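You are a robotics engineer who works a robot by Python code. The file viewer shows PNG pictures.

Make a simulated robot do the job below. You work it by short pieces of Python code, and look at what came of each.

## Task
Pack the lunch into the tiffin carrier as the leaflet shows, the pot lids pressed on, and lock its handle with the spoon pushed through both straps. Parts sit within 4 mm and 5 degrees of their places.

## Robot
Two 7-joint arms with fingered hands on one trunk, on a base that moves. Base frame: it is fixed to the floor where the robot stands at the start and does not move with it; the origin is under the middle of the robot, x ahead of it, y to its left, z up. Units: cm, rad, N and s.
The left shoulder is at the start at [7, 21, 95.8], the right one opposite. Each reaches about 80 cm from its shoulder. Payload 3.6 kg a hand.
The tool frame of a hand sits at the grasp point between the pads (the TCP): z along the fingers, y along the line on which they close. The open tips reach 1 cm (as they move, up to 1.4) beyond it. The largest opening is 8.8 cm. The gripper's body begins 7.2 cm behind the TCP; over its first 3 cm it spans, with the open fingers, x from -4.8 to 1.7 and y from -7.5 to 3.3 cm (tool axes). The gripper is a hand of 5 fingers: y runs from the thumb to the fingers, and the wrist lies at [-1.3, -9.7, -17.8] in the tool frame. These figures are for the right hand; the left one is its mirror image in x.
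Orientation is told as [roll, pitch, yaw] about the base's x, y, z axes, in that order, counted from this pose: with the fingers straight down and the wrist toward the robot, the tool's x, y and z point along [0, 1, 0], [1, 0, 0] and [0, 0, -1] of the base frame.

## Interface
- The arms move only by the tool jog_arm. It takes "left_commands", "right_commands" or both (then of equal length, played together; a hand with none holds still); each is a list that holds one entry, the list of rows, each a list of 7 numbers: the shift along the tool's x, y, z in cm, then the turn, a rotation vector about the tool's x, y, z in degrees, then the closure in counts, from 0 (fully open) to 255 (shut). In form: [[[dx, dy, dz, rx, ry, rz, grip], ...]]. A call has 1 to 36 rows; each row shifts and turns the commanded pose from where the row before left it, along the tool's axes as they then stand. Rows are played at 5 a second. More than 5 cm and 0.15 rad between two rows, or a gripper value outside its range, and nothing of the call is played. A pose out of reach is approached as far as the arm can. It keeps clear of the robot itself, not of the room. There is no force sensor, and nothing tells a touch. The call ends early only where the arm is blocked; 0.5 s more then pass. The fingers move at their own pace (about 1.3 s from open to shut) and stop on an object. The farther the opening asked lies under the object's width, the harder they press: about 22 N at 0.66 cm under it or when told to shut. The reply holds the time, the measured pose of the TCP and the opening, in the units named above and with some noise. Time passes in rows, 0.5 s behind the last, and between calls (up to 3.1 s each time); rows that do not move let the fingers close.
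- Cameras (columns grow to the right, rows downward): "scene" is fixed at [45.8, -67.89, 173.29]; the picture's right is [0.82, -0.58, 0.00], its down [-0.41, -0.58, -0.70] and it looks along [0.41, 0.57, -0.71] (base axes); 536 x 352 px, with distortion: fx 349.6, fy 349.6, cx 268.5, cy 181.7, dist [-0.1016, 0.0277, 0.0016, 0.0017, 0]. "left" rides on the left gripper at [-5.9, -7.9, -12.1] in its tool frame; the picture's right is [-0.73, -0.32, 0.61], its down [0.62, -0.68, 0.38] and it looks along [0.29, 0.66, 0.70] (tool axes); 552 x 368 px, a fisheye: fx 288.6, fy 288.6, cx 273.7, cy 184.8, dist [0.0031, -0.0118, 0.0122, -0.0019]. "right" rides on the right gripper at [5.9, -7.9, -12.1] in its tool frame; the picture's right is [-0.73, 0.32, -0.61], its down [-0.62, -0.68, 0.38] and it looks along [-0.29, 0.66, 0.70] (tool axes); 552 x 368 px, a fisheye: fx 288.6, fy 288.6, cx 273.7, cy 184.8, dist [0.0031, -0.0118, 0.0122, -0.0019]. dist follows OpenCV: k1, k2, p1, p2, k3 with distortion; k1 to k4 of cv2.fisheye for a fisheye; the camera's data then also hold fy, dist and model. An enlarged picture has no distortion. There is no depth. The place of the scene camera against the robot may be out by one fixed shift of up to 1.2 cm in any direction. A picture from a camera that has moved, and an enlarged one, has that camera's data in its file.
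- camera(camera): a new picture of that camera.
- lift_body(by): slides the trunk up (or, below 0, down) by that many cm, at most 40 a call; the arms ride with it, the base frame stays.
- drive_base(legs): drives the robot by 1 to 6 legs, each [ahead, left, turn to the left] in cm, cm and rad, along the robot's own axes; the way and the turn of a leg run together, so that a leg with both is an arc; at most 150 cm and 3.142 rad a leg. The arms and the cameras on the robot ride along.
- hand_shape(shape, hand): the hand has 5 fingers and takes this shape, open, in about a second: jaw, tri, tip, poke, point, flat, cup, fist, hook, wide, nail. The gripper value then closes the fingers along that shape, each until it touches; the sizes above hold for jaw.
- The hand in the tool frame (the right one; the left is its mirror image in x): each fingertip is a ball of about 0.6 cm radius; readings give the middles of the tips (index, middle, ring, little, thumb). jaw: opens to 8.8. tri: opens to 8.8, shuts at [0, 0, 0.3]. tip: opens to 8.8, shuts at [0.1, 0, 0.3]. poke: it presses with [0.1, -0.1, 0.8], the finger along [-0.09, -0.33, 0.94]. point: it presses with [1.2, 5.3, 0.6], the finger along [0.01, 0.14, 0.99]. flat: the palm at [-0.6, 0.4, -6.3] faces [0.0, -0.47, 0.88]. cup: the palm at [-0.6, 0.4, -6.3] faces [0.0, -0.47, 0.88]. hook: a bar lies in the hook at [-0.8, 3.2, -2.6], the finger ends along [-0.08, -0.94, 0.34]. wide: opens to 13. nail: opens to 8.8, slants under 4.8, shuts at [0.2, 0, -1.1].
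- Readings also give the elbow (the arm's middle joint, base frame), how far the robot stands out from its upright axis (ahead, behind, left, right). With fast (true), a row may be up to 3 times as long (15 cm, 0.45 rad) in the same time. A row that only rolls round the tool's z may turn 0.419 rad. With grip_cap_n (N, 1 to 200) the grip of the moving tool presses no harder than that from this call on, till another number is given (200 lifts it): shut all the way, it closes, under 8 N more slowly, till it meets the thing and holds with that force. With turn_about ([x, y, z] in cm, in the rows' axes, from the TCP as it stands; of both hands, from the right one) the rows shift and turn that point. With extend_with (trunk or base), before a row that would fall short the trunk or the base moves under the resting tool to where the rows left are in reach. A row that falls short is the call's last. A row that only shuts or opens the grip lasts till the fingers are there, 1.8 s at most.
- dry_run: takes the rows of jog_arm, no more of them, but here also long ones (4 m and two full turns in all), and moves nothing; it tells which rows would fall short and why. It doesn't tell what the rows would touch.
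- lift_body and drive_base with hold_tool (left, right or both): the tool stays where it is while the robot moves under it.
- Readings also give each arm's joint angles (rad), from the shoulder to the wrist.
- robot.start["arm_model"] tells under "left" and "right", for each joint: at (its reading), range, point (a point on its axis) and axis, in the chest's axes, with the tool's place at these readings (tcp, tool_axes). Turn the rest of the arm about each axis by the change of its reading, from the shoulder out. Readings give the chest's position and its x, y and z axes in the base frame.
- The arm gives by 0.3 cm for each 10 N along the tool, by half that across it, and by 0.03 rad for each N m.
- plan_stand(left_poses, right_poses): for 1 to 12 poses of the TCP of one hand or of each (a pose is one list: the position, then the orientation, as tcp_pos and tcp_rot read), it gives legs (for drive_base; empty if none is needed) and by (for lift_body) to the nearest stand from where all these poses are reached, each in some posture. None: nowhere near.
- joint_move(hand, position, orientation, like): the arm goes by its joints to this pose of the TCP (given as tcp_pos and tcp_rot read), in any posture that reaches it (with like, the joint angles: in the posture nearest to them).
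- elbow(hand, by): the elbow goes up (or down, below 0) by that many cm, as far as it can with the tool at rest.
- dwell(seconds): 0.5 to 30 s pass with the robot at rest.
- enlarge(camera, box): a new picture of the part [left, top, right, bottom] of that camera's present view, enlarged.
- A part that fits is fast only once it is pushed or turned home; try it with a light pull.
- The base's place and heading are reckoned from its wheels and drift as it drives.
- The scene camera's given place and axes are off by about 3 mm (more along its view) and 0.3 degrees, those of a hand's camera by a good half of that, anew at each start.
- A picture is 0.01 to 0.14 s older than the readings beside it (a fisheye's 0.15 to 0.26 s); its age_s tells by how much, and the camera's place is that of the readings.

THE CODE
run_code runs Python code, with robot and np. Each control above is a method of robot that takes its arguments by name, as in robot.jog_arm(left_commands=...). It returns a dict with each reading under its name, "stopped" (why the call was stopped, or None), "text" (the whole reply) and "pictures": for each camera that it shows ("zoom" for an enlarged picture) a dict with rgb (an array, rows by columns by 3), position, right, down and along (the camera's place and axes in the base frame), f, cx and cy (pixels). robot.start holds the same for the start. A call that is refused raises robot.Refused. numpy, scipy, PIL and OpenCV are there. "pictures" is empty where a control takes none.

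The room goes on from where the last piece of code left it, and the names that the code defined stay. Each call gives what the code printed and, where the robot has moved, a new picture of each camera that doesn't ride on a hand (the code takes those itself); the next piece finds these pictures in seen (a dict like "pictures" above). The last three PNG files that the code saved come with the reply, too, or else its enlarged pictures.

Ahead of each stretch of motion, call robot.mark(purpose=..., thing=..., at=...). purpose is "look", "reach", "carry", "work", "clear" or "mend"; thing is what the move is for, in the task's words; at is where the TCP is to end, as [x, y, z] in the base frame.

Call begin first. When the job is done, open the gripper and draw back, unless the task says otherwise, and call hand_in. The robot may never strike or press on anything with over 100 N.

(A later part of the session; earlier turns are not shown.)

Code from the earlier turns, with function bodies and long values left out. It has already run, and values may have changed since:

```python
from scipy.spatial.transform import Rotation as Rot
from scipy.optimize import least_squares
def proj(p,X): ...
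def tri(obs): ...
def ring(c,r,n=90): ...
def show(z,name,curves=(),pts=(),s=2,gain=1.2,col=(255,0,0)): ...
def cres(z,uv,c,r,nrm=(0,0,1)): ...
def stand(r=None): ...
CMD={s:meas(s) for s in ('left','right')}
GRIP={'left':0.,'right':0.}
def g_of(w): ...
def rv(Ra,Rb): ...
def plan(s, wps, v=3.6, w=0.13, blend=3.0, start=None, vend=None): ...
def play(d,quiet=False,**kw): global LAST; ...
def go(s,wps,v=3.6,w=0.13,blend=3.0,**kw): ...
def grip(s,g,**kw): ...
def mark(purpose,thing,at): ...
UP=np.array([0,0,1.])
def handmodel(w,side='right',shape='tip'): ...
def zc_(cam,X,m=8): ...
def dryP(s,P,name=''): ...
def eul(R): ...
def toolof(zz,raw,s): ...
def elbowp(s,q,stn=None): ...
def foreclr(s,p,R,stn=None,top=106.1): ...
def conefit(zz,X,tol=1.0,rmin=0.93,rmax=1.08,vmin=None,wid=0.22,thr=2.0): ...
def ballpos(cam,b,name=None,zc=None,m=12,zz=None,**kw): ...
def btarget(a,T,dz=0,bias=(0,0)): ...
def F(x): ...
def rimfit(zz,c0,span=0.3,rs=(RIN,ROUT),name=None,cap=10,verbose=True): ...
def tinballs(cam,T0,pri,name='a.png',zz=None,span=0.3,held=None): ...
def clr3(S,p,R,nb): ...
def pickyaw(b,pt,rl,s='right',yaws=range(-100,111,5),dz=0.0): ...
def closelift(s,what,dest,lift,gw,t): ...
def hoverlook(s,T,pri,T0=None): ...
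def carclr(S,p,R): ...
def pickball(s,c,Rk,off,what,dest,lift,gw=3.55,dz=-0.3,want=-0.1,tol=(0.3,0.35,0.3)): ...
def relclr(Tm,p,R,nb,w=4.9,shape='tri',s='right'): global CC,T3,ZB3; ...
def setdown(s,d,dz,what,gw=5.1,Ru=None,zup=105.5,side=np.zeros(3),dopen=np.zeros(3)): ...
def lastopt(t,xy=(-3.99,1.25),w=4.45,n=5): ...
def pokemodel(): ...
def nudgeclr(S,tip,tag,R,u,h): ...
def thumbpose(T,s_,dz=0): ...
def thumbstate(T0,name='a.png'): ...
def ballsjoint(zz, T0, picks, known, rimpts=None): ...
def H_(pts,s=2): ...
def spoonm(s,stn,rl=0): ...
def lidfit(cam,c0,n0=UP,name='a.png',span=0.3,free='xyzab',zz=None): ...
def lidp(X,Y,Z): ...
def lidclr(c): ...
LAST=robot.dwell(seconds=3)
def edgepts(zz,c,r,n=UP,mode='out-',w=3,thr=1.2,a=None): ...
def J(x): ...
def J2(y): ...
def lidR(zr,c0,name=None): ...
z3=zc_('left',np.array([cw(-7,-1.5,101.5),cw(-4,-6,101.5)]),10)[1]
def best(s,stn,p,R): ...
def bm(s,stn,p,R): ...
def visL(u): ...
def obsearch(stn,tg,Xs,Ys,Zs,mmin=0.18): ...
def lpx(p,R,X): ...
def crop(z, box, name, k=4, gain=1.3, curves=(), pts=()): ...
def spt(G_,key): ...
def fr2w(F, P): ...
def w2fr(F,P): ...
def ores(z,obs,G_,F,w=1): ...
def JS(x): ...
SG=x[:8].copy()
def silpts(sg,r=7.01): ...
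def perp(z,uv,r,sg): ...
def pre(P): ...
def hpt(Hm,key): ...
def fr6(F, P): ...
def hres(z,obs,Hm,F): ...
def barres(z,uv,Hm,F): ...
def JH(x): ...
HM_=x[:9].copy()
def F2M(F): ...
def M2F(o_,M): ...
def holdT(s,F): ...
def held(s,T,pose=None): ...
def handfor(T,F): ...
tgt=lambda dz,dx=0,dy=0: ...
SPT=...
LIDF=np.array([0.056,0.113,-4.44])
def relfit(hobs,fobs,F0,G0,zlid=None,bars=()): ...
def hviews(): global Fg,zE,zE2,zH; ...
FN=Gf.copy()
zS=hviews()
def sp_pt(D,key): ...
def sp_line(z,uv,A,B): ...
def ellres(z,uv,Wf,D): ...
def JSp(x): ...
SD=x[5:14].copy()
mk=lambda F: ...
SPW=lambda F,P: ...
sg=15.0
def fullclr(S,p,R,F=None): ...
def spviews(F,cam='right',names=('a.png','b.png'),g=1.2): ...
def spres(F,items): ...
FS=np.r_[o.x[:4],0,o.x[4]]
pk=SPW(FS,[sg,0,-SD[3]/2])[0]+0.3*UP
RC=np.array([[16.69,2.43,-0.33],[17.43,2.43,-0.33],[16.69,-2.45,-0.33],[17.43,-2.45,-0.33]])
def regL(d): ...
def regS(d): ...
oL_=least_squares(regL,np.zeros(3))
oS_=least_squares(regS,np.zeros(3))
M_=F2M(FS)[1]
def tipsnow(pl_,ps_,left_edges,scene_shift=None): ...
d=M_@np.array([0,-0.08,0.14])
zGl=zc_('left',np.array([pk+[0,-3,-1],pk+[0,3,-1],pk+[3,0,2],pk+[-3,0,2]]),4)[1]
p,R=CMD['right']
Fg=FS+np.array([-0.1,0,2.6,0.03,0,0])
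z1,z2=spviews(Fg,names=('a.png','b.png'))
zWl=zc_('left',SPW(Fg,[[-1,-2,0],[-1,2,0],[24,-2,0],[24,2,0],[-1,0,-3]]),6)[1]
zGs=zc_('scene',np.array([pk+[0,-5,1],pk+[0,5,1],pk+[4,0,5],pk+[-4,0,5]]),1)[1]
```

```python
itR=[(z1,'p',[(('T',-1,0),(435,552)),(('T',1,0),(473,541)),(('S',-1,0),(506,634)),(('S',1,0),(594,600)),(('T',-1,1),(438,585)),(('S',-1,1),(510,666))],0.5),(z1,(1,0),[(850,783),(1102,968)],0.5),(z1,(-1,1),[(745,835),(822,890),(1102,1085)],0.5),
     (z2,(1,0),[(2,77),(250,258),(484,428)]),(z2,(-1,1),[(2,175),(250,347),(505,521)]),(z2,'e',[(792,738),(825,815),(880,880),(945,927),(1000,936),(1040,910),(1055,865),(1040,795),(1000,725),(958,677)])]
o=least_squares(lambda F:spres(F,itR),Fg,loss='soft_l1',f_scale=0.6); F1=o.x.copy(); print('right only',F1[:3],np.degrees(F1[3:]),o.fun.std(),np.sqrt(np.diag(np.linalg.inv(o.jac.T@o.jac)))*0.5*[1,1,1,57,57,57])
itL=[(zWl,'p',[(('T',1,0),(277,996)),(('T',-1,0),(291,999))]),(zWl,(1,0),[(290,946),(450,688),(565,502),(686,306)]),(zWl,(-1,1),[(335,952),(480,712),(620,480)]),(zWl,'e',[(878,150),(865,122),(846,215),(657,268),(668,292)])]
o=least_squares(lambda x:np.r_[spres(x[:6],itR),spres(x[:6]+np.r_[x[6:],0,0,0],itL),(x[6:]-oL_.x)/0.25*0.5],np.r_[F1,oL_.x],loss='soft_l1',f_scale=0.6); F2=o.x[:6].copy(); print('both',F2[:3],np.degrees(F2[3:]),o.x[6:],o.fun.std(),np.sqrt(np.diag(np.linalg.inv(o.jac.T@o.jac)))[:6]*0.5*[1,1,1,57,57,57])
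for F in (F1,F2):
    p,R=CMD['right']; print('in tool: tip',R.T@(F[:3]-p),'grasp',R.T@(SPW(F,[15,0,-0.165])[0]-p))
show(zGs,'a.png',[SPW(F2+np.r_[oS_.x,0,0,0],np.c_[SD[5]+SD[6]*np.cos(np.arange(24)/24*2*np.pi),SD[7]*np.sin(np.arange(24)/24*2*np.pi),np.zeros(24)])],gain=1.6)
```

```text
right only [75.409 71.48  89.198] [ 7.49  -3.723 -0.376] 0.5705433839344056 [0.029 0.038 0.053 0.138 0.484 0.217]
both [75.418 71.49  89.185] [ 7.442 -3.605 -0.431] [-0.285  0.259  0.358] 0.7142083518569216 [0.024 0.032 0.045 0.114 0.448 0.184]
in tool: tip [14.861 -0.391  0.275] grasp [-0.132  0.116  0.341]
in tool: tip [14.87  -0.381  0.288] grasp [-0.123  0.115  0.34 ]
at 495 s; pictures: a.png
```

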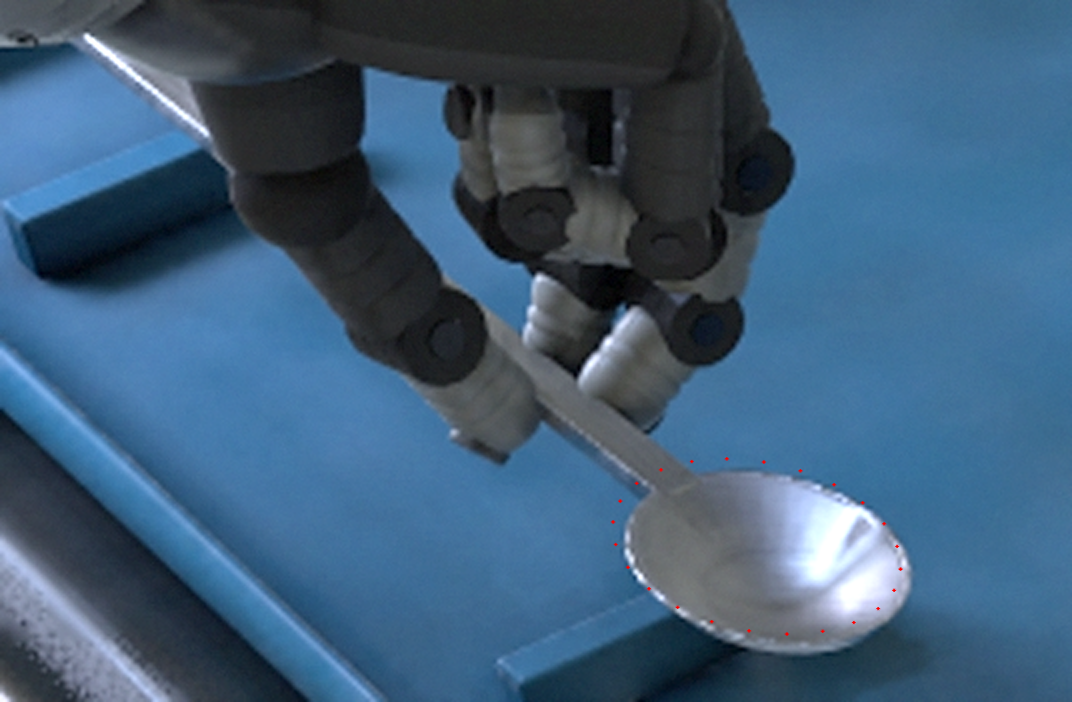

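```python
TS=holdT('right',F2); ZH=-(SG[6]+SG[7])/2+SD[3]/2; print('top of shaft in hole centre',ZH)
FN=FN+np.r_[0,0,0,0]
stg=lambda X,dy=0,dz=0,dyaw=0,pit=0:np.r_[fr2w(FN,[X,dy,ZH+dz])[0],FN[3]+np.radians(dyaw),0,np.radians(pit)]
pe,Re=handfor(TS,stg(10.0,0,0.15)); print(pe,np.degrees(eul(Re)))
p,R=CMD['right']; sl=lambda t:R@Rot.from_rotvec(rv(R,Re)*t).as_matrix()
xv=fr2w(FN,[1,0,0])[0]-FN[:3]
P=plan('right',[(np.array([78,55.5,103]),R),(np.array([82,45,112]),sl(0.25)),(pe-4*xv+7.8*UP,sl(0.95)),(pe+0.6*xv+4.5*UP,Re),(pe,Re,None,1.2)],v=2.9,blend=[4,4,3,1.5])
SS=np.array([[x_,0,-0.16,0.4] for x_ in np.arange(0,18.6,0.5)]+[[x_,0,-0.2,r_] for x_,r_ in ((19.6,1.2),(21.1,1.7),(22.6,1.2))])
SR=handmodel(0.7,'right','tri')
for p_,R_,g in P:
    o_,M=F2M(held('right',TS,(p_,R_))); print(p_.round(1),'spoon %.1f hand %.1f m %.2f'%(fullclr(SS,o_,M),fullclr(SR,p_,R_),bm('right',stand(),p_,R_)))
for X in (6,0,-6): print(X,bm('right',stand(),*handfor(TS,stg(X))))
dryP('right',P)
```

```text
top of shaft in hole centre -1.9020006276203396
[ 98.192   3.711 104.375] [ 0.552 -3.589 23.46 ]
[77.3 56.6 90.6] spoon 15.6 hand 19.0 m 0.19
[77.4 56.4 93. ] spoon 15.4 hand 18.2 m 0.21
[77.6 56.1 95.8] spoon 15.1 hand 17.6 m 0.25
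[77.8 55.9 98.7] spoon 14.5 hand 17.3 m 0.29
[ 78.   55.3 101.5] spoon 13.3 hand 17.0 m 0.33
[ 78.6  54.  104. ] spoon 11.8 hand 15.9 m 0.33
[ 79.3  52.1 105.9] spoon 9.9 hand 14.3 m 0.36
[ 80.1  50.  107.7] spoon 8.2 hand 13.0 m 0.38
[ 80.9  47.9 109.5] spoon 6.8 hand 11.7 m 0.41
[ 81.8  45.6 111. ] spoon 5.5 hand 10.6 m 0.37
[ 82.7  43.1 111.9] spoon 4.7 hand 9.5 m 0.31
[ 83.8  40.4 112. ] spoon 3.3 hand 7.9 m 0.34
[ 84.8  37.7 112. ] spoon 2.2 hand 6.3 m 0.40
[ 85.8  35.  112. ] spoon 2.0 hand 5.0 m 0.33
[ 86.9  32.4 112.1] spoon 2.0 hand 3.6 m 0.31
[ 87.9  29.7 112.1] spoon 2.0 hand 3.2 m 0.38
[ 88.9  27.  112.1] spoon 2.4 hand 3.3 m 0.44
[ 89.9  24.3 112.1] spoon 3.4 hand 3.3 m 0.38
[ 91.   21.6 112.1] spoon 3.4 hand 3.4 m 0.32
[ 92.   19.  112.1] spoon 3.4 hand 4.9 m 0.37
[ 93.   16.3 112.1] spoon 3.4 hand 6.2 m 0.35
[ 94.1  13.6 112.1] spoon 3.4 hand 7.9 m 0.33
[ 95.1  10.9 112.2] spoon 3.4 hand 10.1 m 0.33
[ 96.1   8.3 112. ] spoon 3.3 hand 12.5 m 0.33
[ 97.2   5.8 111. ] spoon 3.9 hand 14.5 m 0.34
[ 98.1   3.8 109.3] spoon 3.3 hand 16.0 m 0.36
[ 98.4   3.3 107.6] spoon 2.6 hand 16.0 m 0.36
[ 98.3   3.5 106.4] spoon 2.2 hand 15.6 m 0.38
[ 98.2   3.6 105.2] spoon 1.7 hand 15.3 m 0.40
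[ 98.2   3.7 104.4] spoon 1.1 hand 15.1 m 0.39
6 0.3708681250972279
0 0.36134256187133573
-6 0.3195292274223518
dry  every row is in reach
at 495 s; pictures: scene
```

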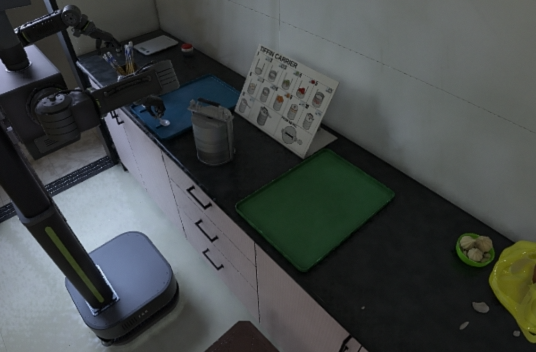

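```python
P=plan('right',[(np.array([78,55.5,103.5]),R),(np.array([82,45,113]),sl(0.25)),(pe-4*xv+8.3*UP,sl(0.95)),(pe+0.6*xv+4.5*UP,Re),(pe,Re,None,1.2)],v=2.9,blend=[4,4,3,1.5])
play({'right':P}); print(LAST['right_fingertips'])
def insviews(F=None):
    global z1,z2,z3,zS,Fg
    Fg=held('right',TS) if F is None else F; K=[(k,sy,0) for k in 'TS' for sy in (-1,1)]
    z1=zc_('right',np.r_[SPW(Fg,[[2.5,-1,0],[2.5,1,0]]),fr2w(FN,[[7.2,-1.7,-2.6],[7.2,1.7,-2.6],[7.5,-0.6,0.2],[7.5,0.6,0.2],[8.7,-1.7,-3.2]])],5)[1]
    show(z1,'a.png',pts=np.r_[SPW(Fg,[sp_pt(SD,k) for k in K]),fr2w(FN,[spt(SG,(1,'o',k,y)) for k in ('T','S','Ht','Hb') for y in (-1,1)])],gain=1.3)
    z2=zc_('right',SPW(Fg,[[9,-1.2,0],[9,1.2,0],[23.7,-2,0],[23.7,2,0]]),6)[1]; t=np.linspace(0,2*np.pi,24,endpoint=False)
    show(z2,'b.png',[SPW(Fg,np.c_[SD[5]+SD[6]*np.cos(t),SD[7]*np.sin(t),0*t+SD[8]]),SPW(Fg,[[x_,y_*SD[2]/2,0] for x_ in np.arange(1,18.6,0.7) for y_ in (-1,1)])],gain=1.2)
    z3=zc_('right',np.r_[ring(fr2w(FN,LIDF)[0],7.3),fr2w(FN,[[-8.7,0,0],[9,0,0]])],3)[1]; show(z3,'c.png',pts=np.r_[SPT(FN,-1),SPT(FN,1)],gain=1.2)
insviews()
```

```text
t 502.0 stopped None chest [34.44, 42.35, 122.3]
  right [98.18, 3.22, 104.41] [0.5, -3.5, 23.1] w 0.28 q [1.87, 1.21, -2.02, 1.29, 1.96, -0.76, -0.36] elb [59.38, -4.03, 125.02]
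  lag [-0.01 -0.49  0.04] [-0.07  0.07 -0.31]
[[0.7, 0.51, 0.41], [-0.78, 0.7, 0.33], [-2.05, -0.4, -5.46], [-3.06, -0.5, -5.93], [-0.03, -0.92, 0.17]]
at 502 s; pictures: scene, a.png, b.png, c.png
```

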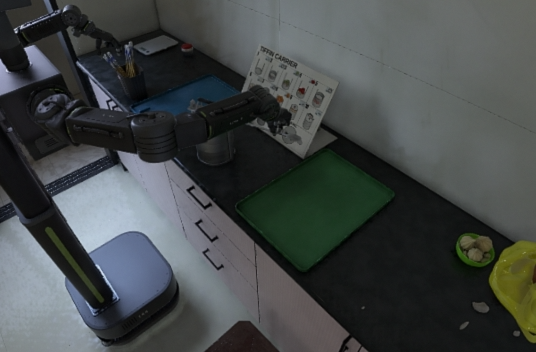

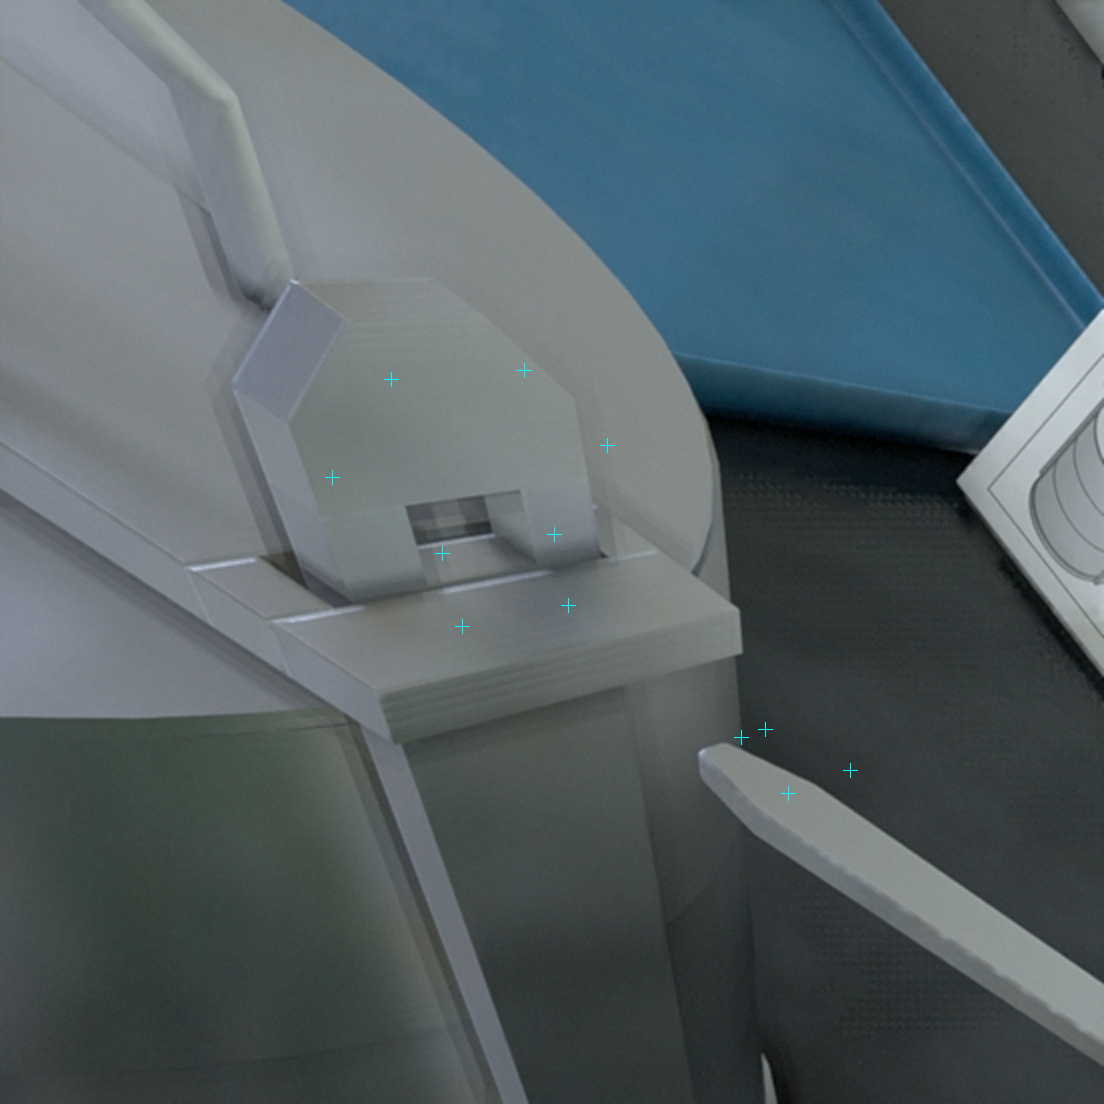

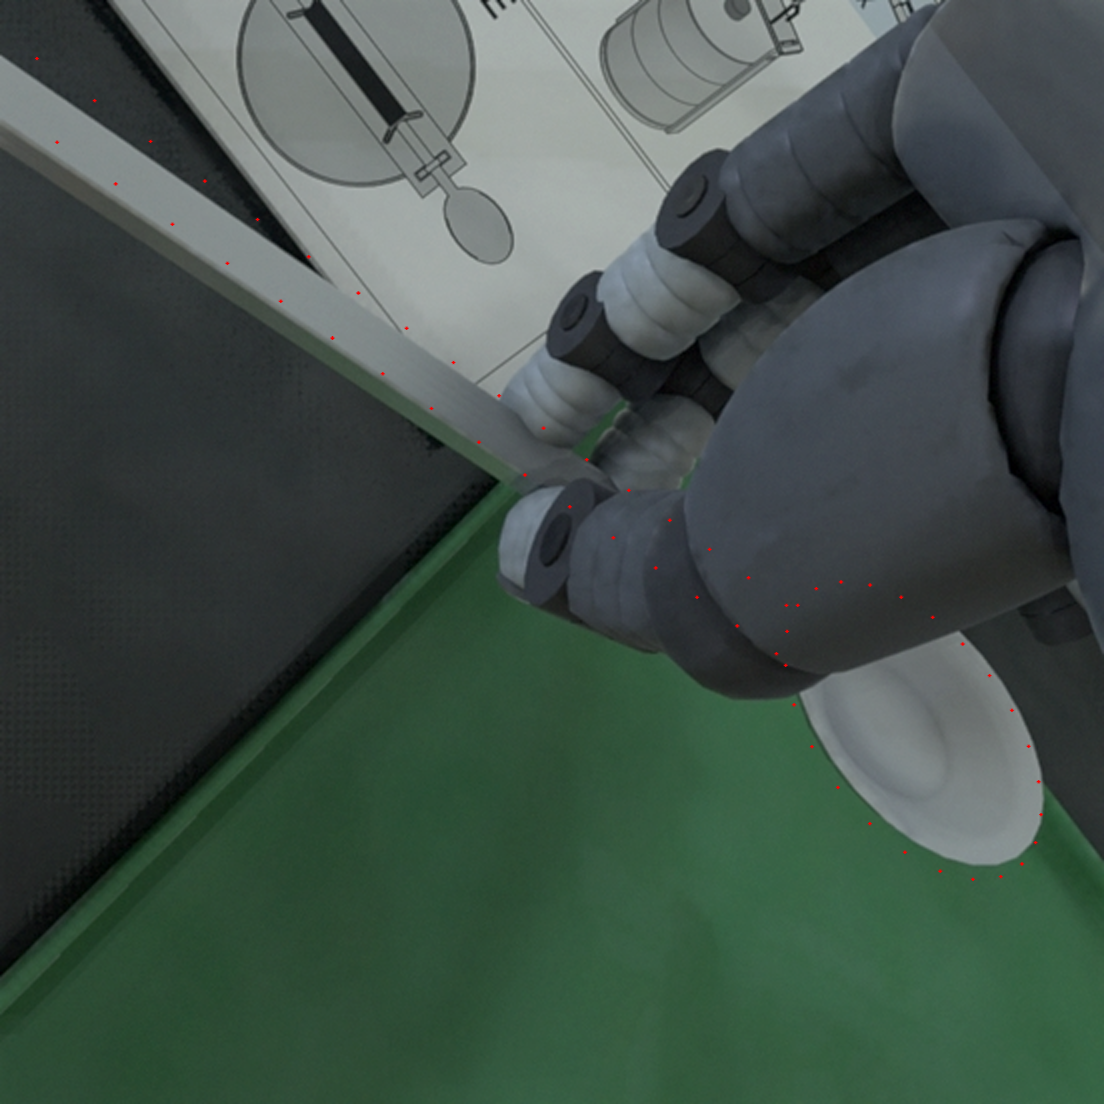

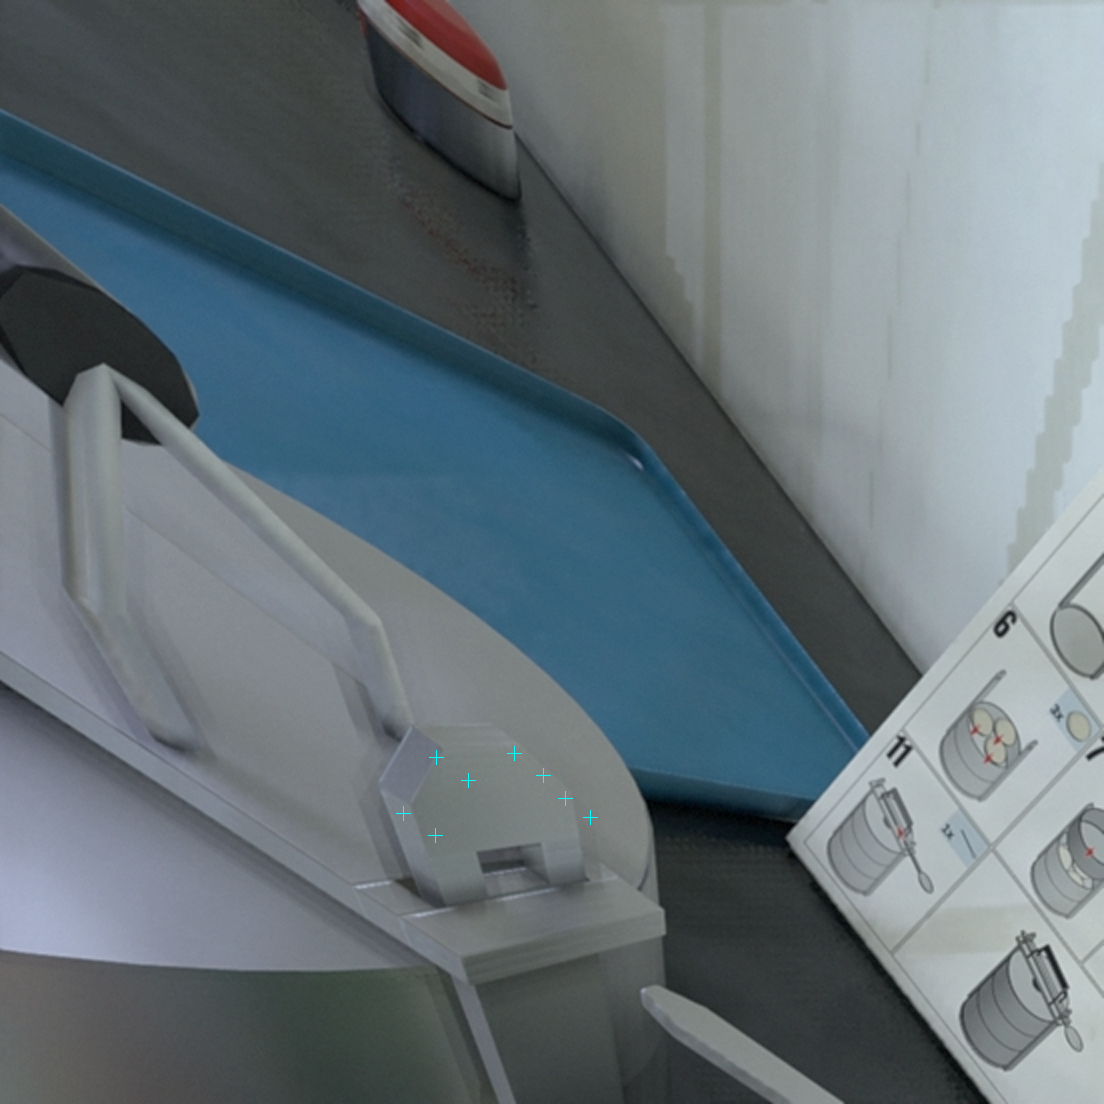

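```python
HREL=np.array([-0.03,0.0,-2.50,0,0,0])
def hpose(G_,h): return np.r_[fr2w(G_,h[:3])[0],G_[3]+h[3],h[4],h[5]]
def insfit(sitems,fobs,hobs,lobs,S0,G0,yawprior=None,hsig=(0.06,0.07,0.06,0.008,0.01,0.008),lidc=None):
    lidc=LIDF if lidc is None else lidc
    def J(x):
        S_,G_,h,l=x[:6],x[6:10],x[10:16],x[16:19]
        r=[spres(S_,sitems)]+[w*ores(z,[(k,H_(u)) for k,u in ob],SG,G_) for z,ob,w in fobs]+[w*hres(z,ob,HM_,hpose(G_,h)) for z,ob,w in hobs]+[w*cres(z,H_(uv),fr2w(G_,l)[0],7.01) for z,uv,w in lobs]
        r+=[(h-HREL)/np.array(hsig)*0.5,(l-lidc)/np.array([0.1,0.1,0.03])*0.5,[(G_[3]-(G0[3] if yawprior is None else yawprior))/0.006*0.5]]
        return np.concatenate(r)
    o=least_squares(J,np.r_[S0,G0,HREL,lidc],loss='soft_l1',f_scale=0.7); x=o.x; S_,G_=x[:6],x[6:10]
    C=np.linalg.inv(o.jac.T@o.jac)*0.25
    f=lambda x:w2fr(x[6:10],fr6(x[:6],[[0,0,-SD[3]/2],[15,0,-SD[3]/2]])).ravel(); Jn=np.array([(f(x+1e-4*e)-f(x))/1e-4 for e in np.eye(len(x))]).T; sd=np.sqrt(np.diag(Jn@C@Jn.T))
    q=f(x)-np.array([0,0,-(SG[6]+SG[7])/2]*2)
    print('tip vs hole axis',q[:3].round(2),'+-',sd[:3].round(2),' grasp',q[3:].round(2),'roll %.1f'%np.degrees(S_[4]),'e %.2f max %.1f'%(o.fun.std(),np.abs(o.fun).max())); print(' frame',G_[:3],np.degrees(G_[3]).round(2),'handle',x[10:13].round(2),np.degrees(x[13:16]).round(1),'lid',x[16:19].round(2))
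    return S_,G_,x[10:16],x[16:19]
si=[(z1,'p',[(('T',-1,0),(699,753)),(('T',1,0),(726,743)),(('S',1,0),(812,783)),(('T',-1,1),(701,776)),(('S',-1,1),(754,832))],0.6),(z1,(1,0),[(960,885),(1102,983)],0.6),(z1,(-1,1),[(900,930),(1102,1066)],0.6),
    (z2,(1,0),[(2,55),(250,226),(500,400)]),(z2,(-1,1),[(2,150),(250,311),(500,478)]),(z2,'e',[(800,693),(835,760),(885,820),(945,858),(990,865),(1028,845),(1043,795),(1030,735),(995,672),(962,633)])]
fo=[((1,'i','T',-1),(293,281)),((1,'o','T',-1),(344,319)),((1,'i','T',1),(437,279)),((1,'i','S',-1),(233,383)),((1,'o','S',-1),(289,421)),((1,'o','S',1),(576,398)),((1,'o','Ht',-1),(406,505)),((1,'o','Ht',1),(522,490)),((1,'o','Hb',1),(537,564)),((1,'i','Hb',1),(492,535))]
ho=[(('C',1,-1),(383,697)),(('B',1,-1),(396,744)),(('C',1,1),(739,608)),(('B',1,1),(742,653)),(('EO',1,-1),(270,622)),(('EI',1,-1),(187,567)),(('I',1,-1),(257,557)),(('EO',1,1),(657,550))]
lo=[(z1,[(285,2),(400,80),(520,176),(620,281),(690,385),(712,470),(2,716),(150,718),(300,712)],0.6),(z3,[(240,467),(350,530),(450,597),(550,683),(625,765),(2,951),(150,963),(300,970),(420,968)],0.8)]
S1,G1,h1_,l1_=insfit(si,[(z1,fo,0.6)],[(z1,ho,0.6),(z3,[(('E',1,0),(100,355))],0.1)],lo,Fg,FN)
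p,R=CMD['right']; print('in tool: tip',R.T@(S1[:3]-p),'grasp',R.T@(SPW(S1,[15,0,-0.165])[0]-p))
```

```text
tip vs hole axis [10.44 -0.62  0.13] +- [0.06 0.05 0.07]  grasp [25.43 -0.1  -0.01] roll -1.0 e 0.45 max 1.5
 frame [ 87.557  26.557 106.137] 25.47 handle [-0.06 -0.08 -2.48] [ 0.2 -0.1  0.3] lid [ 0.06  0.03 -4.44]
in tool: tip [14.734 -0.909  0.098] grasp [-0.231  0.105  0.32 ]
at 502 s; pictures: none, as the robot has not moved
```

```python
TS=holdT('right',S1); FN=G1.copy(); LIDF=l1_.copy(); HREL=h1_.copy()
pe,Re=handfor(TS,stg(8.2,0,0.12)); pm,Rm=handfor(TS,stg(9.4,-0.05,0.15)); print(pe-CMD['right'][0],np.degrees(rv(CMD['right'][1],Re)))
mark('work','spoon',handfor(TS,stg(-5.5))[0])
go('right',[(pm,Rm),(pe,Re)],v=0.55,blend=0.3); print(LAST['right_fingertips'])
insviews()
```

```text
[-0.867  2.067  0.126] [-1.018 -0.596  1.926]
t 503.5 stopped None chest [34.43, 42.36, 122.3]
  right [97.19, 5.73, 104.61] [0.1, -4.6, 21.6] w 0.28 q [1.91, 1.24, -2.05, 1.44, 1.81, -0.71, -0.16] elb [58.45, -4.76, 125.35]
  lag [-0.14 -0.05  0.11] [ 0.04 -0.03  0.08]
[[0.7, 0.51, 0.41], [-0.78, 0.7, 0.33], [-2.05, -0.4, -5.46], [-3.06, -0.5, -5.93], [-0.03, -0.92, 0.17]]
at 503 s; pictures: scene, a.png, b.png, c.png
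```

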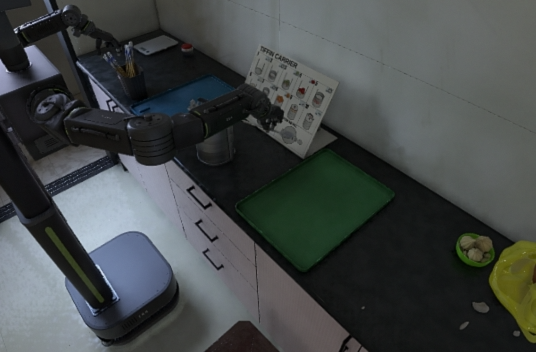

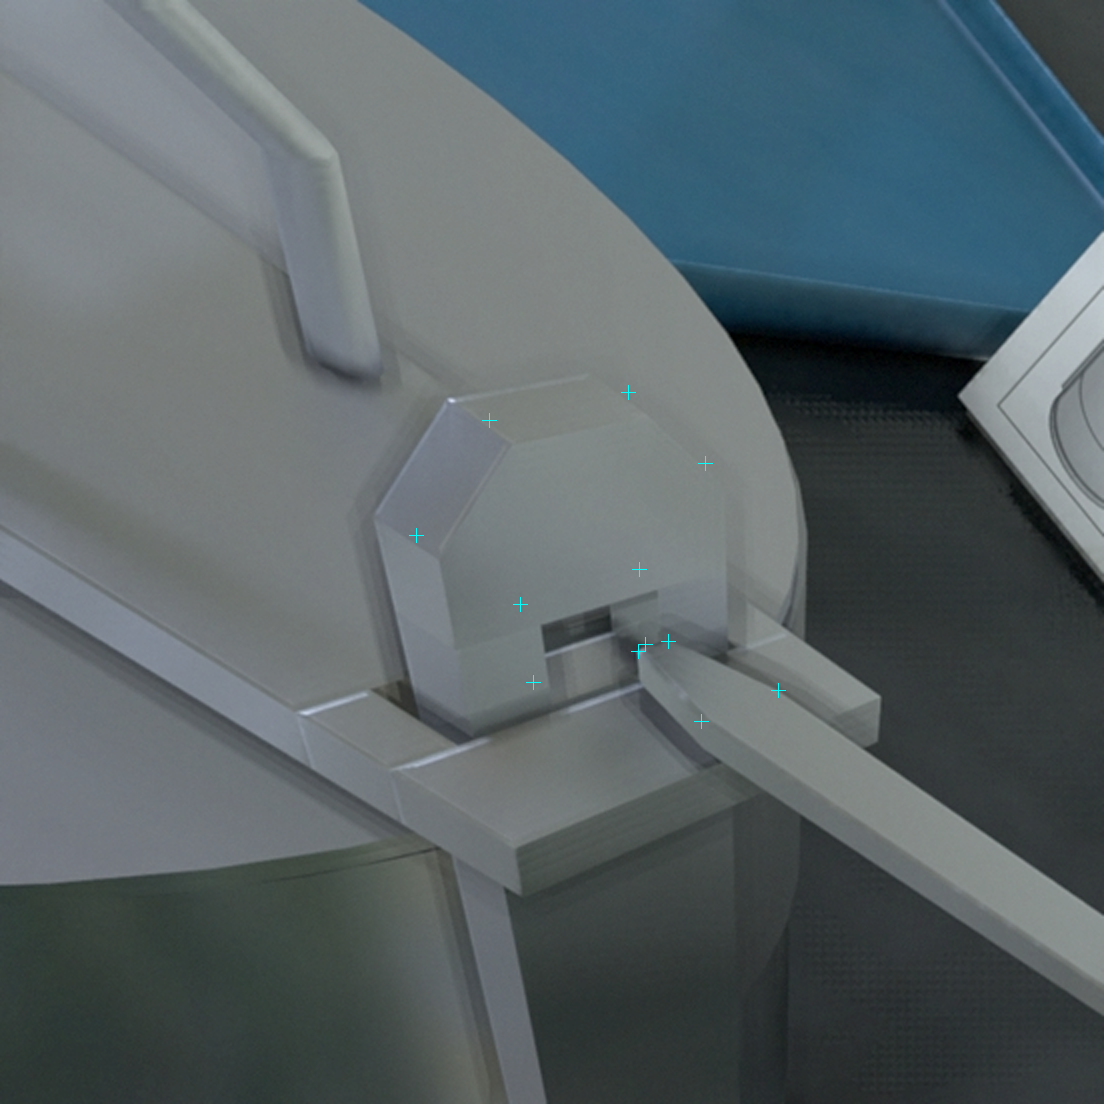

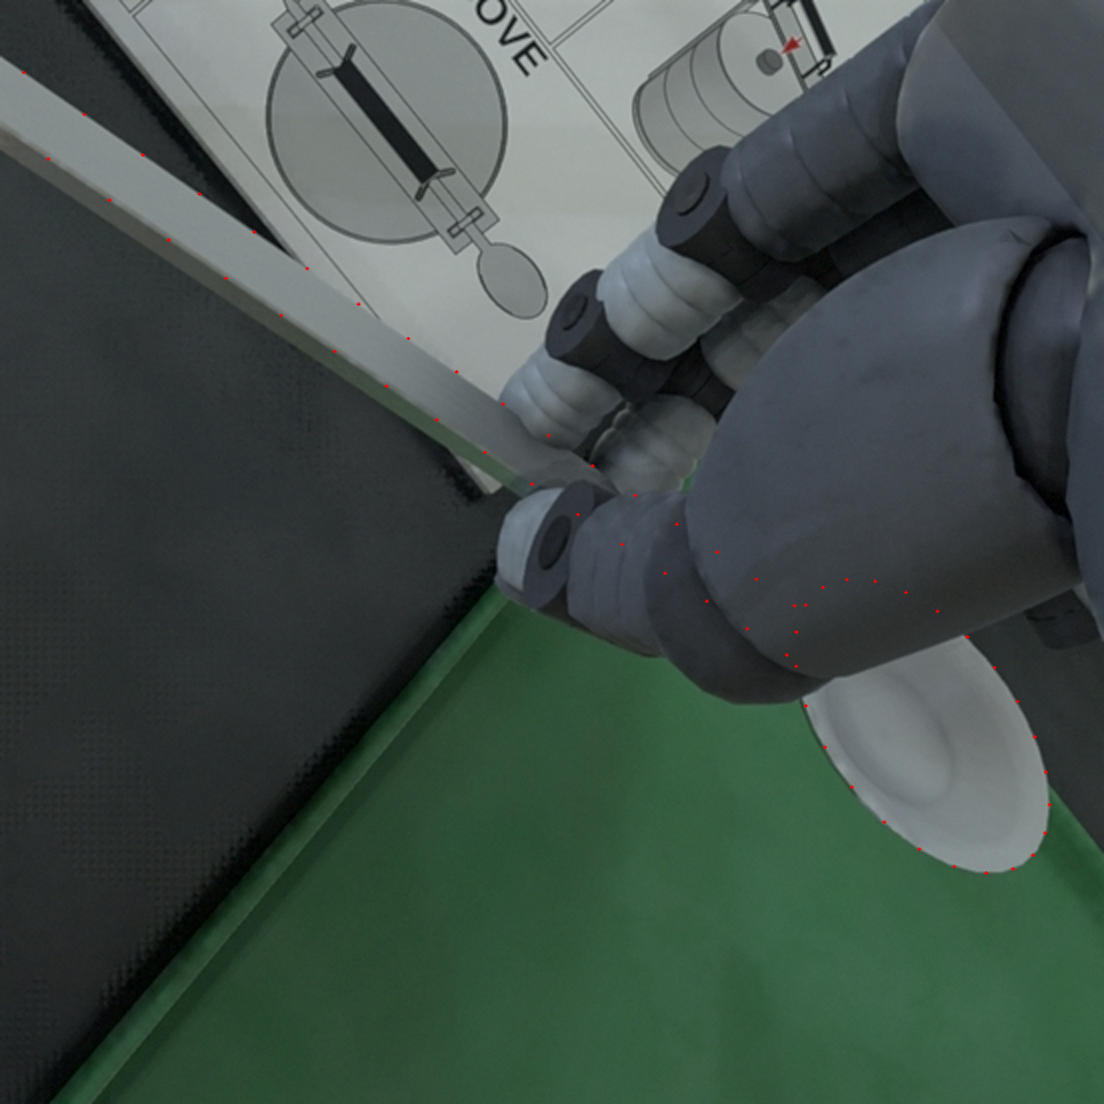

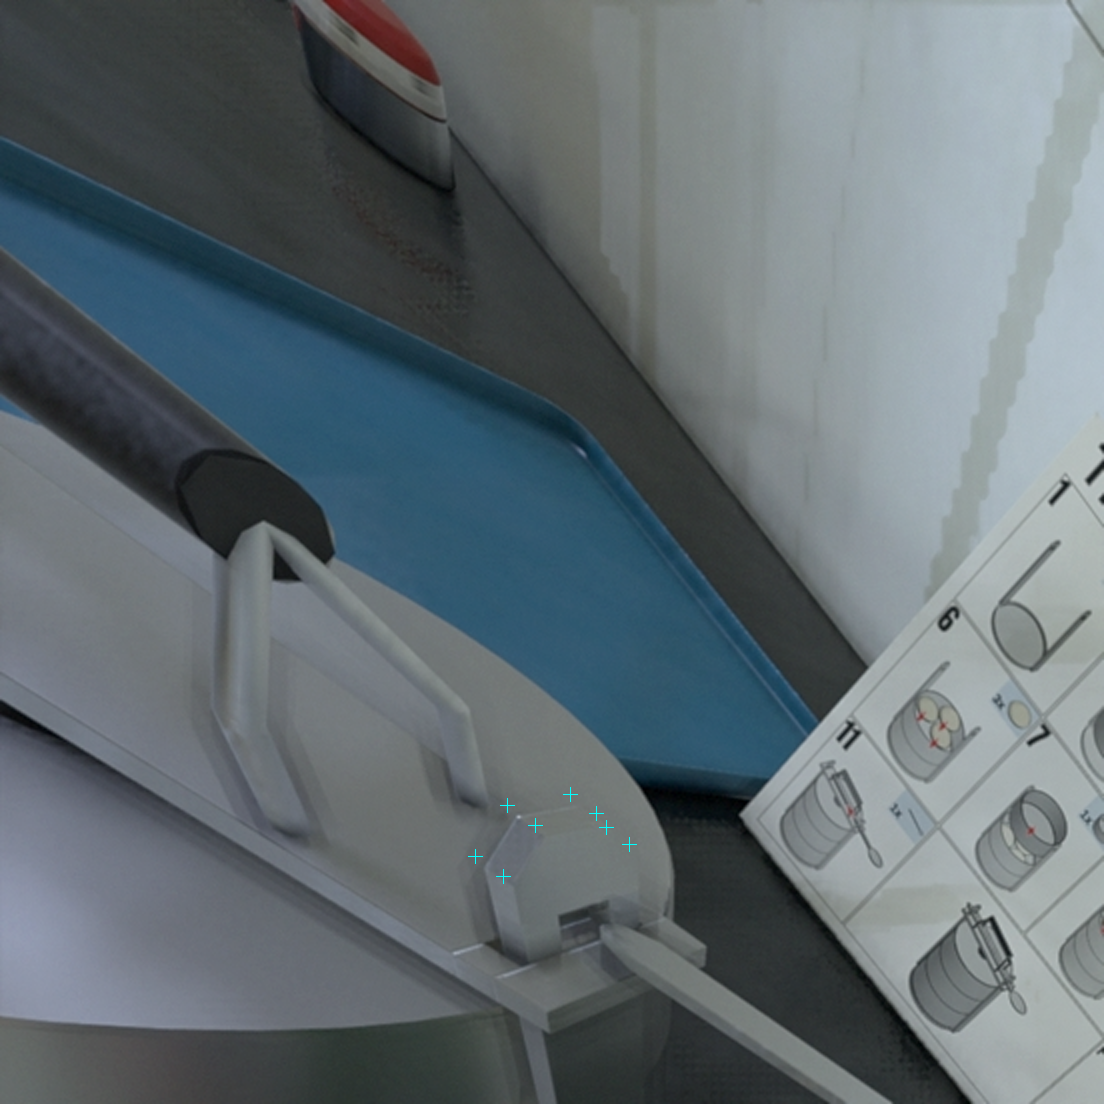

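```python
si=[(z1,'p',[(('T',-1,0),(639,651)),(('T',1,0),(668,641)),(('S',1,0),(778,690))],0.4),(z1,(1,0),[(950,809),(1102,915)],0.6),(z1,(-1,1),[(800,815),(950,915),(1102,1015)],0.6),
    (z2,(1,0),[(2,57),(250,230),(500,402)]),(z2,(-1,1),[(2,152),(250,314),(500,481)]),(z2,'e',[(803,700),(838,765),(888,826),(950,866),(995,873),(1033,853),(1049,802),(1036,740),(1000,676),(966,637)])]
fo=[((1,'i','T',-1),(450,399)),((1,'o','T',-1),(511,444)),((1,'i','T',1),(588,374)),((1,'i','S',-1),(375,519)),((1,'o','S',-1),(439,557)),((1,'o','Ht',-1),(541,625)),((1,'o','Ht',1),(658,589)),((1,'o','Et',-1),(453,650))]
ho=[(('C',1,-1),(515,847)),(('B',1,-1),(523,895)),(('C',1,1),(880,697)),(('B',1,1),(878,741)),(('EO',1,-1),(392,769)),(('EI',1,-1),(299,713)),(('I',1,-1),(370,690)),(('EO',1,1),(786,634))]
lo=[(z1,[(360,2),(500,104),(620,208),(720,323),(780,430),(798,520),(2,884),(150,877),(300,859)],0.6),(z3,[(340,562),(450,633),(550,706),(630,780),(2,1018),(150,1029),(300,1029),(450,1017)],0.8)]
S1,G1,h1_,l1_=insfit(si,[(z1,fo,0.6)],[(z1,ho,0.6)],lo,Fg,FN)
p,R=CMD['right']; print('in tool: tip',R.T@(S1[:3]-p),'grasp',R.T@(SPW(S1,[15,0,-0.165])[0]-p))
print('with the earlier in-hand pose',(w2fr(G1,fr6(Fg,[0,0,-SD[3]/2]))[0]+[0,0,(SG[6]+SG[7])/2]).round(2))
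zt=zc_('right',fr2w(G1,[[7.6,-0.7,-1.6],[7.6,0.7,-1.6],[8.8,-0.7,-2.6],[8.8,0.7,-2.6]]),3)[1]
show(zt,'a.png',[fr6(S1,[sp_pt(SD,(k,sy,b)) for k in 'TS' for sy in (-1,1) for b in (0,1)])],pts=fr2w(G1,[spt(SG,(1,'o',k,y)) for k in ('Ht','Hb') for y in (-1,1)]),gain=1.7)
```

```text
tip vs hole axis [ 8.11 -0.04  0.26] +- [0.05 0.05 0.07]  grasp [23.11  0.05  0.25] roll -0.1 e 0.47 max 1.8
 frame [ 87.667  26.503 106.007] 25.14 handle [-0.02 -0.07 -2.47] [-0.2 -0.1  0.1] lid [ 0.08  0.02 -4.46]
in tool: tip [14.725 -0.914  0.086] grasp [-0.239  0.103  0.323]
with the earlier in-hand pose [ 8.1  -0.03  0.25]
at 503 s; pictures: a.png
```

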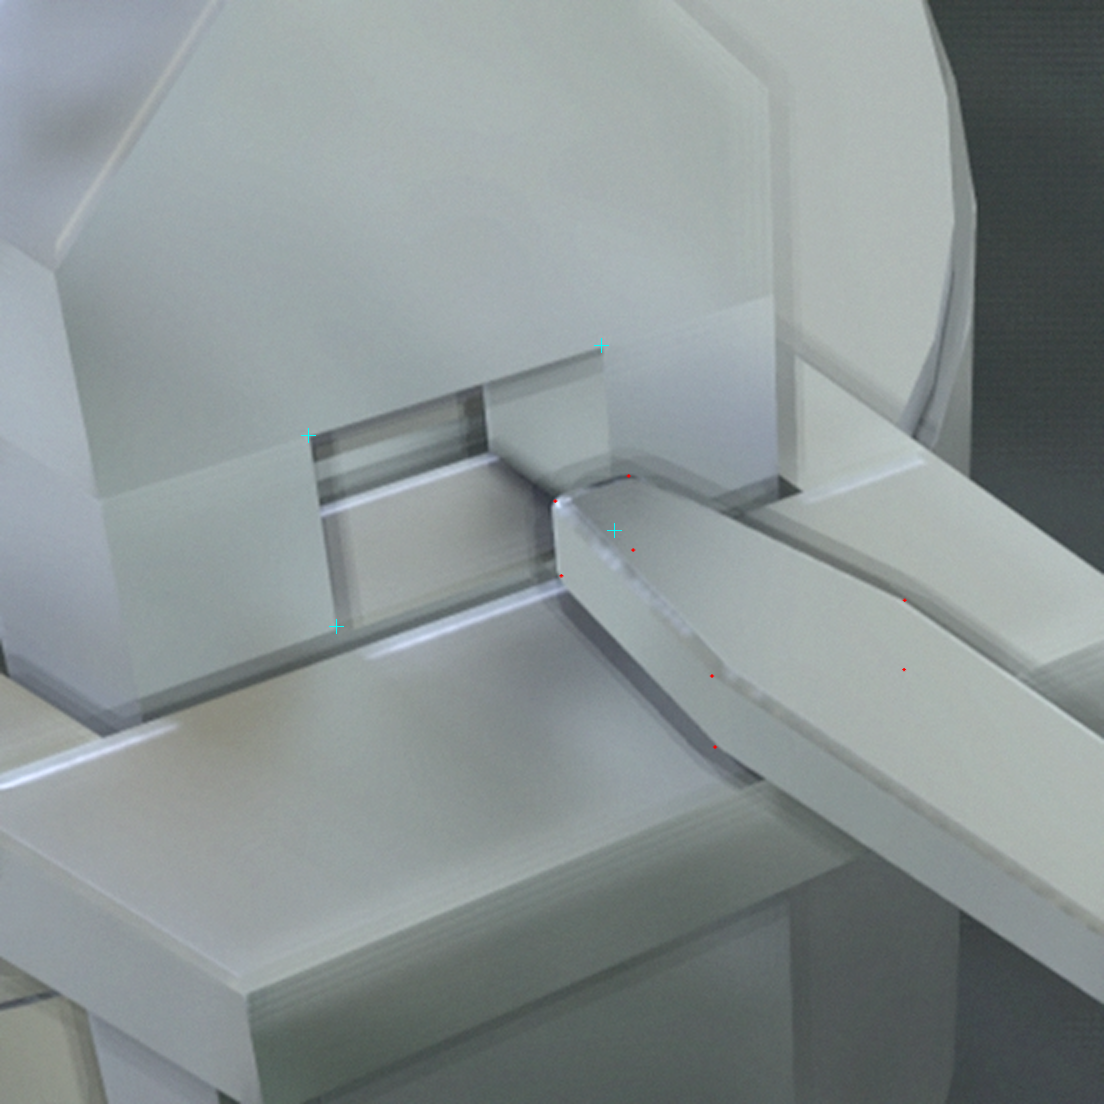

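```python
FN=G1.copy(); TS=holdT('right',S1)
p,R=CMD['right']; ax=lambda X,Y,Z:fr2w(FN,[X,Y,Z])[0]-FN[:3]
play({'right':[(p+ax(-0.02,0.01,-0.2),R,255),(p+ax(-0.15,0.03,-0.33),R,255)]})
def holeview(name='a.png',G_=None):
    global zt
    G_=FN if G_ is None else G_
    zt=zc_('right',fr2w(G_,[[7.3,-1.2,-0.8],[7.6,1.2,-0.8],[8.8,-1.7,-3.0],[8.8,1.7,-3.0]]),3)[1]; F=held('right',TS)
    show(zt,name,[fr6(F,[sp_pt(SD,(k,sy,b)) for k in 'TS' for sy in (-1,1) for b in (0,1)])],pts=np.r_[fr2w(G_,[spt(SG,(1,'o',k,y)) for k in ('S','Ht','Hb') for y in (-1,1)]),fr6(hpose(G_,HREL),[hpt(HM_,('C',1,y)) for y in (-1,1)])],gain=1.6)
holeview()
```

```text
t 504.4 stopped None chest [34.44, 42.35, 122.3]
  right [97.22, 5.61, 104.22] [0.2, -4.6, 21.6] w 0.18 q [1.9, 1.24, -2.05, 1.44, 1.81, -0.71, -0.16] elb [58.33, -4.61, 125.35]
  lag [-0.07 -0.32  0.05] [0.14 0.01 0.09]
at 504 s; pictures: scene, a.png
```

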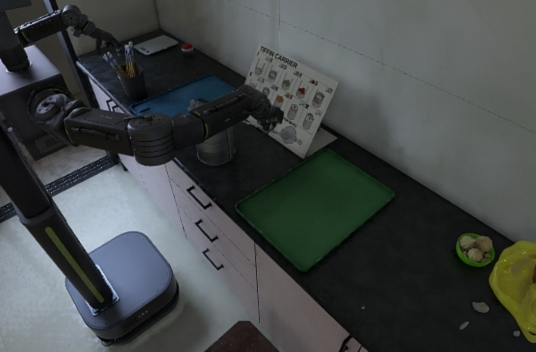

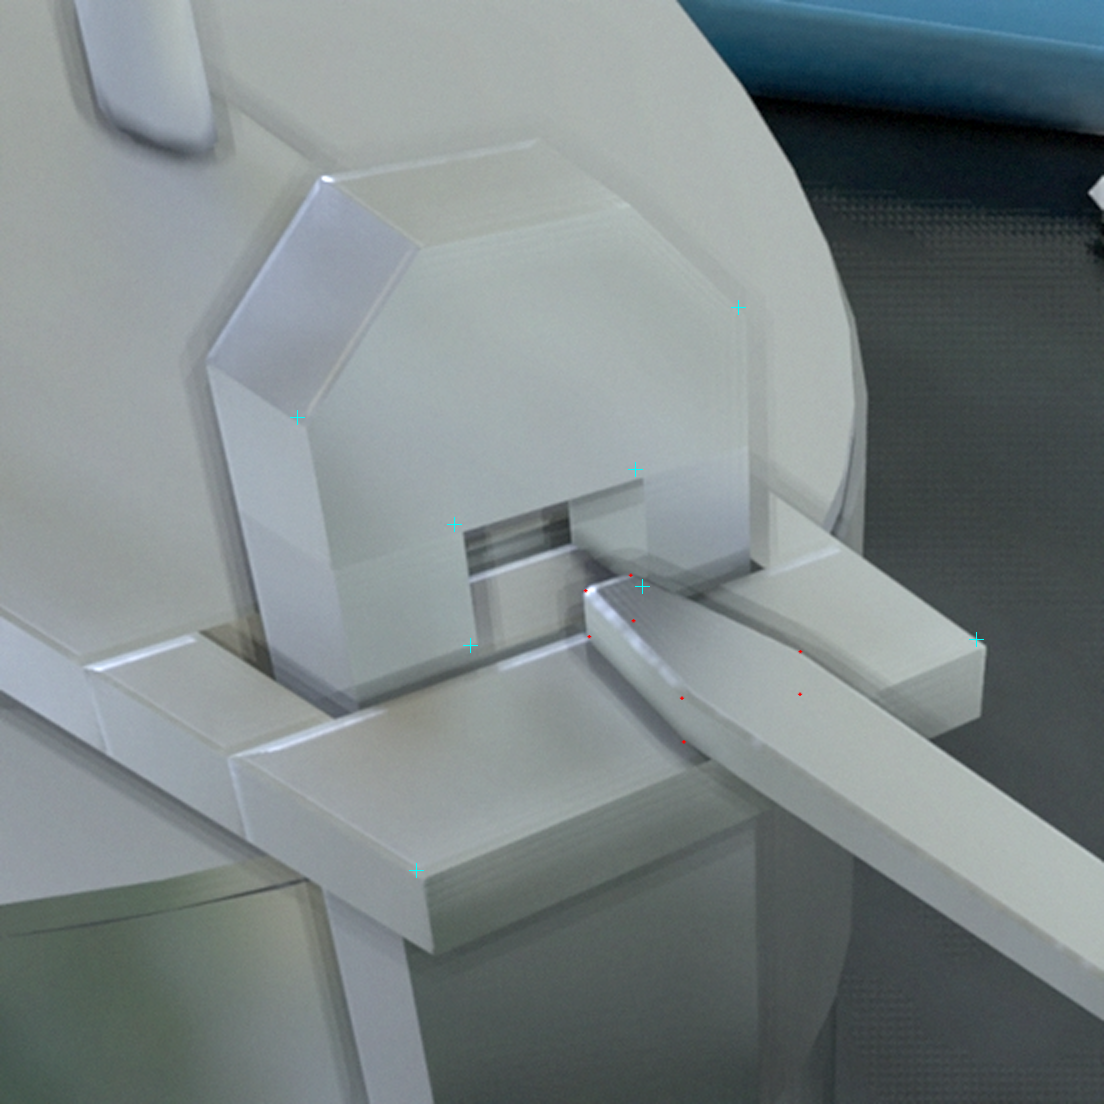

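```python
p,R=CMD['right']
play({'right':[(p+ax(-x_,0.02,0),R,255) for x_ in (0.2,0.45,0.75,1.1,1.5,1.8)]}); print(LAST['right_fingertips'])
holeview()
Fg=held('right',TS)
z3=zc_('right',fr2w(FN,[[1,-2,-2.5],[1,2,-2.5],[9,-2,-3],[9,2,0]]),3)[1]; show(z3,'b.png',[fr6(Fg,[sp_pt(SD,(k,sy,b)) for k in 'TS' for sy in (-1,1) for b in (0,1)])],pts=SPT(FN,1),gain=1.4)
```

```text
t 506.0 stopped None chest [34.42, 42.06, 122.34]
  right [96.46, 7.13, 104.08] [0.1, -4.7, 21.5] w 0.1 q [1.95, 1.25, -2.1, 1.52, 1.74, -0.68, -0.07] elb [58.26, -4.65, 125.3]
  lag [-0.08 -0.43 -0.09] [ 0.06 -0.09 -0.04]
[[0.82, 0.56, 0.39], [-0.78, 0.7, 0.33], [-2.05, -0.4, -5.46], [-3.06, -0.5, -5.93], [-0.13, -0.99, 0.3]]
at 506 s; pictures: scene, a.png, b.png
```

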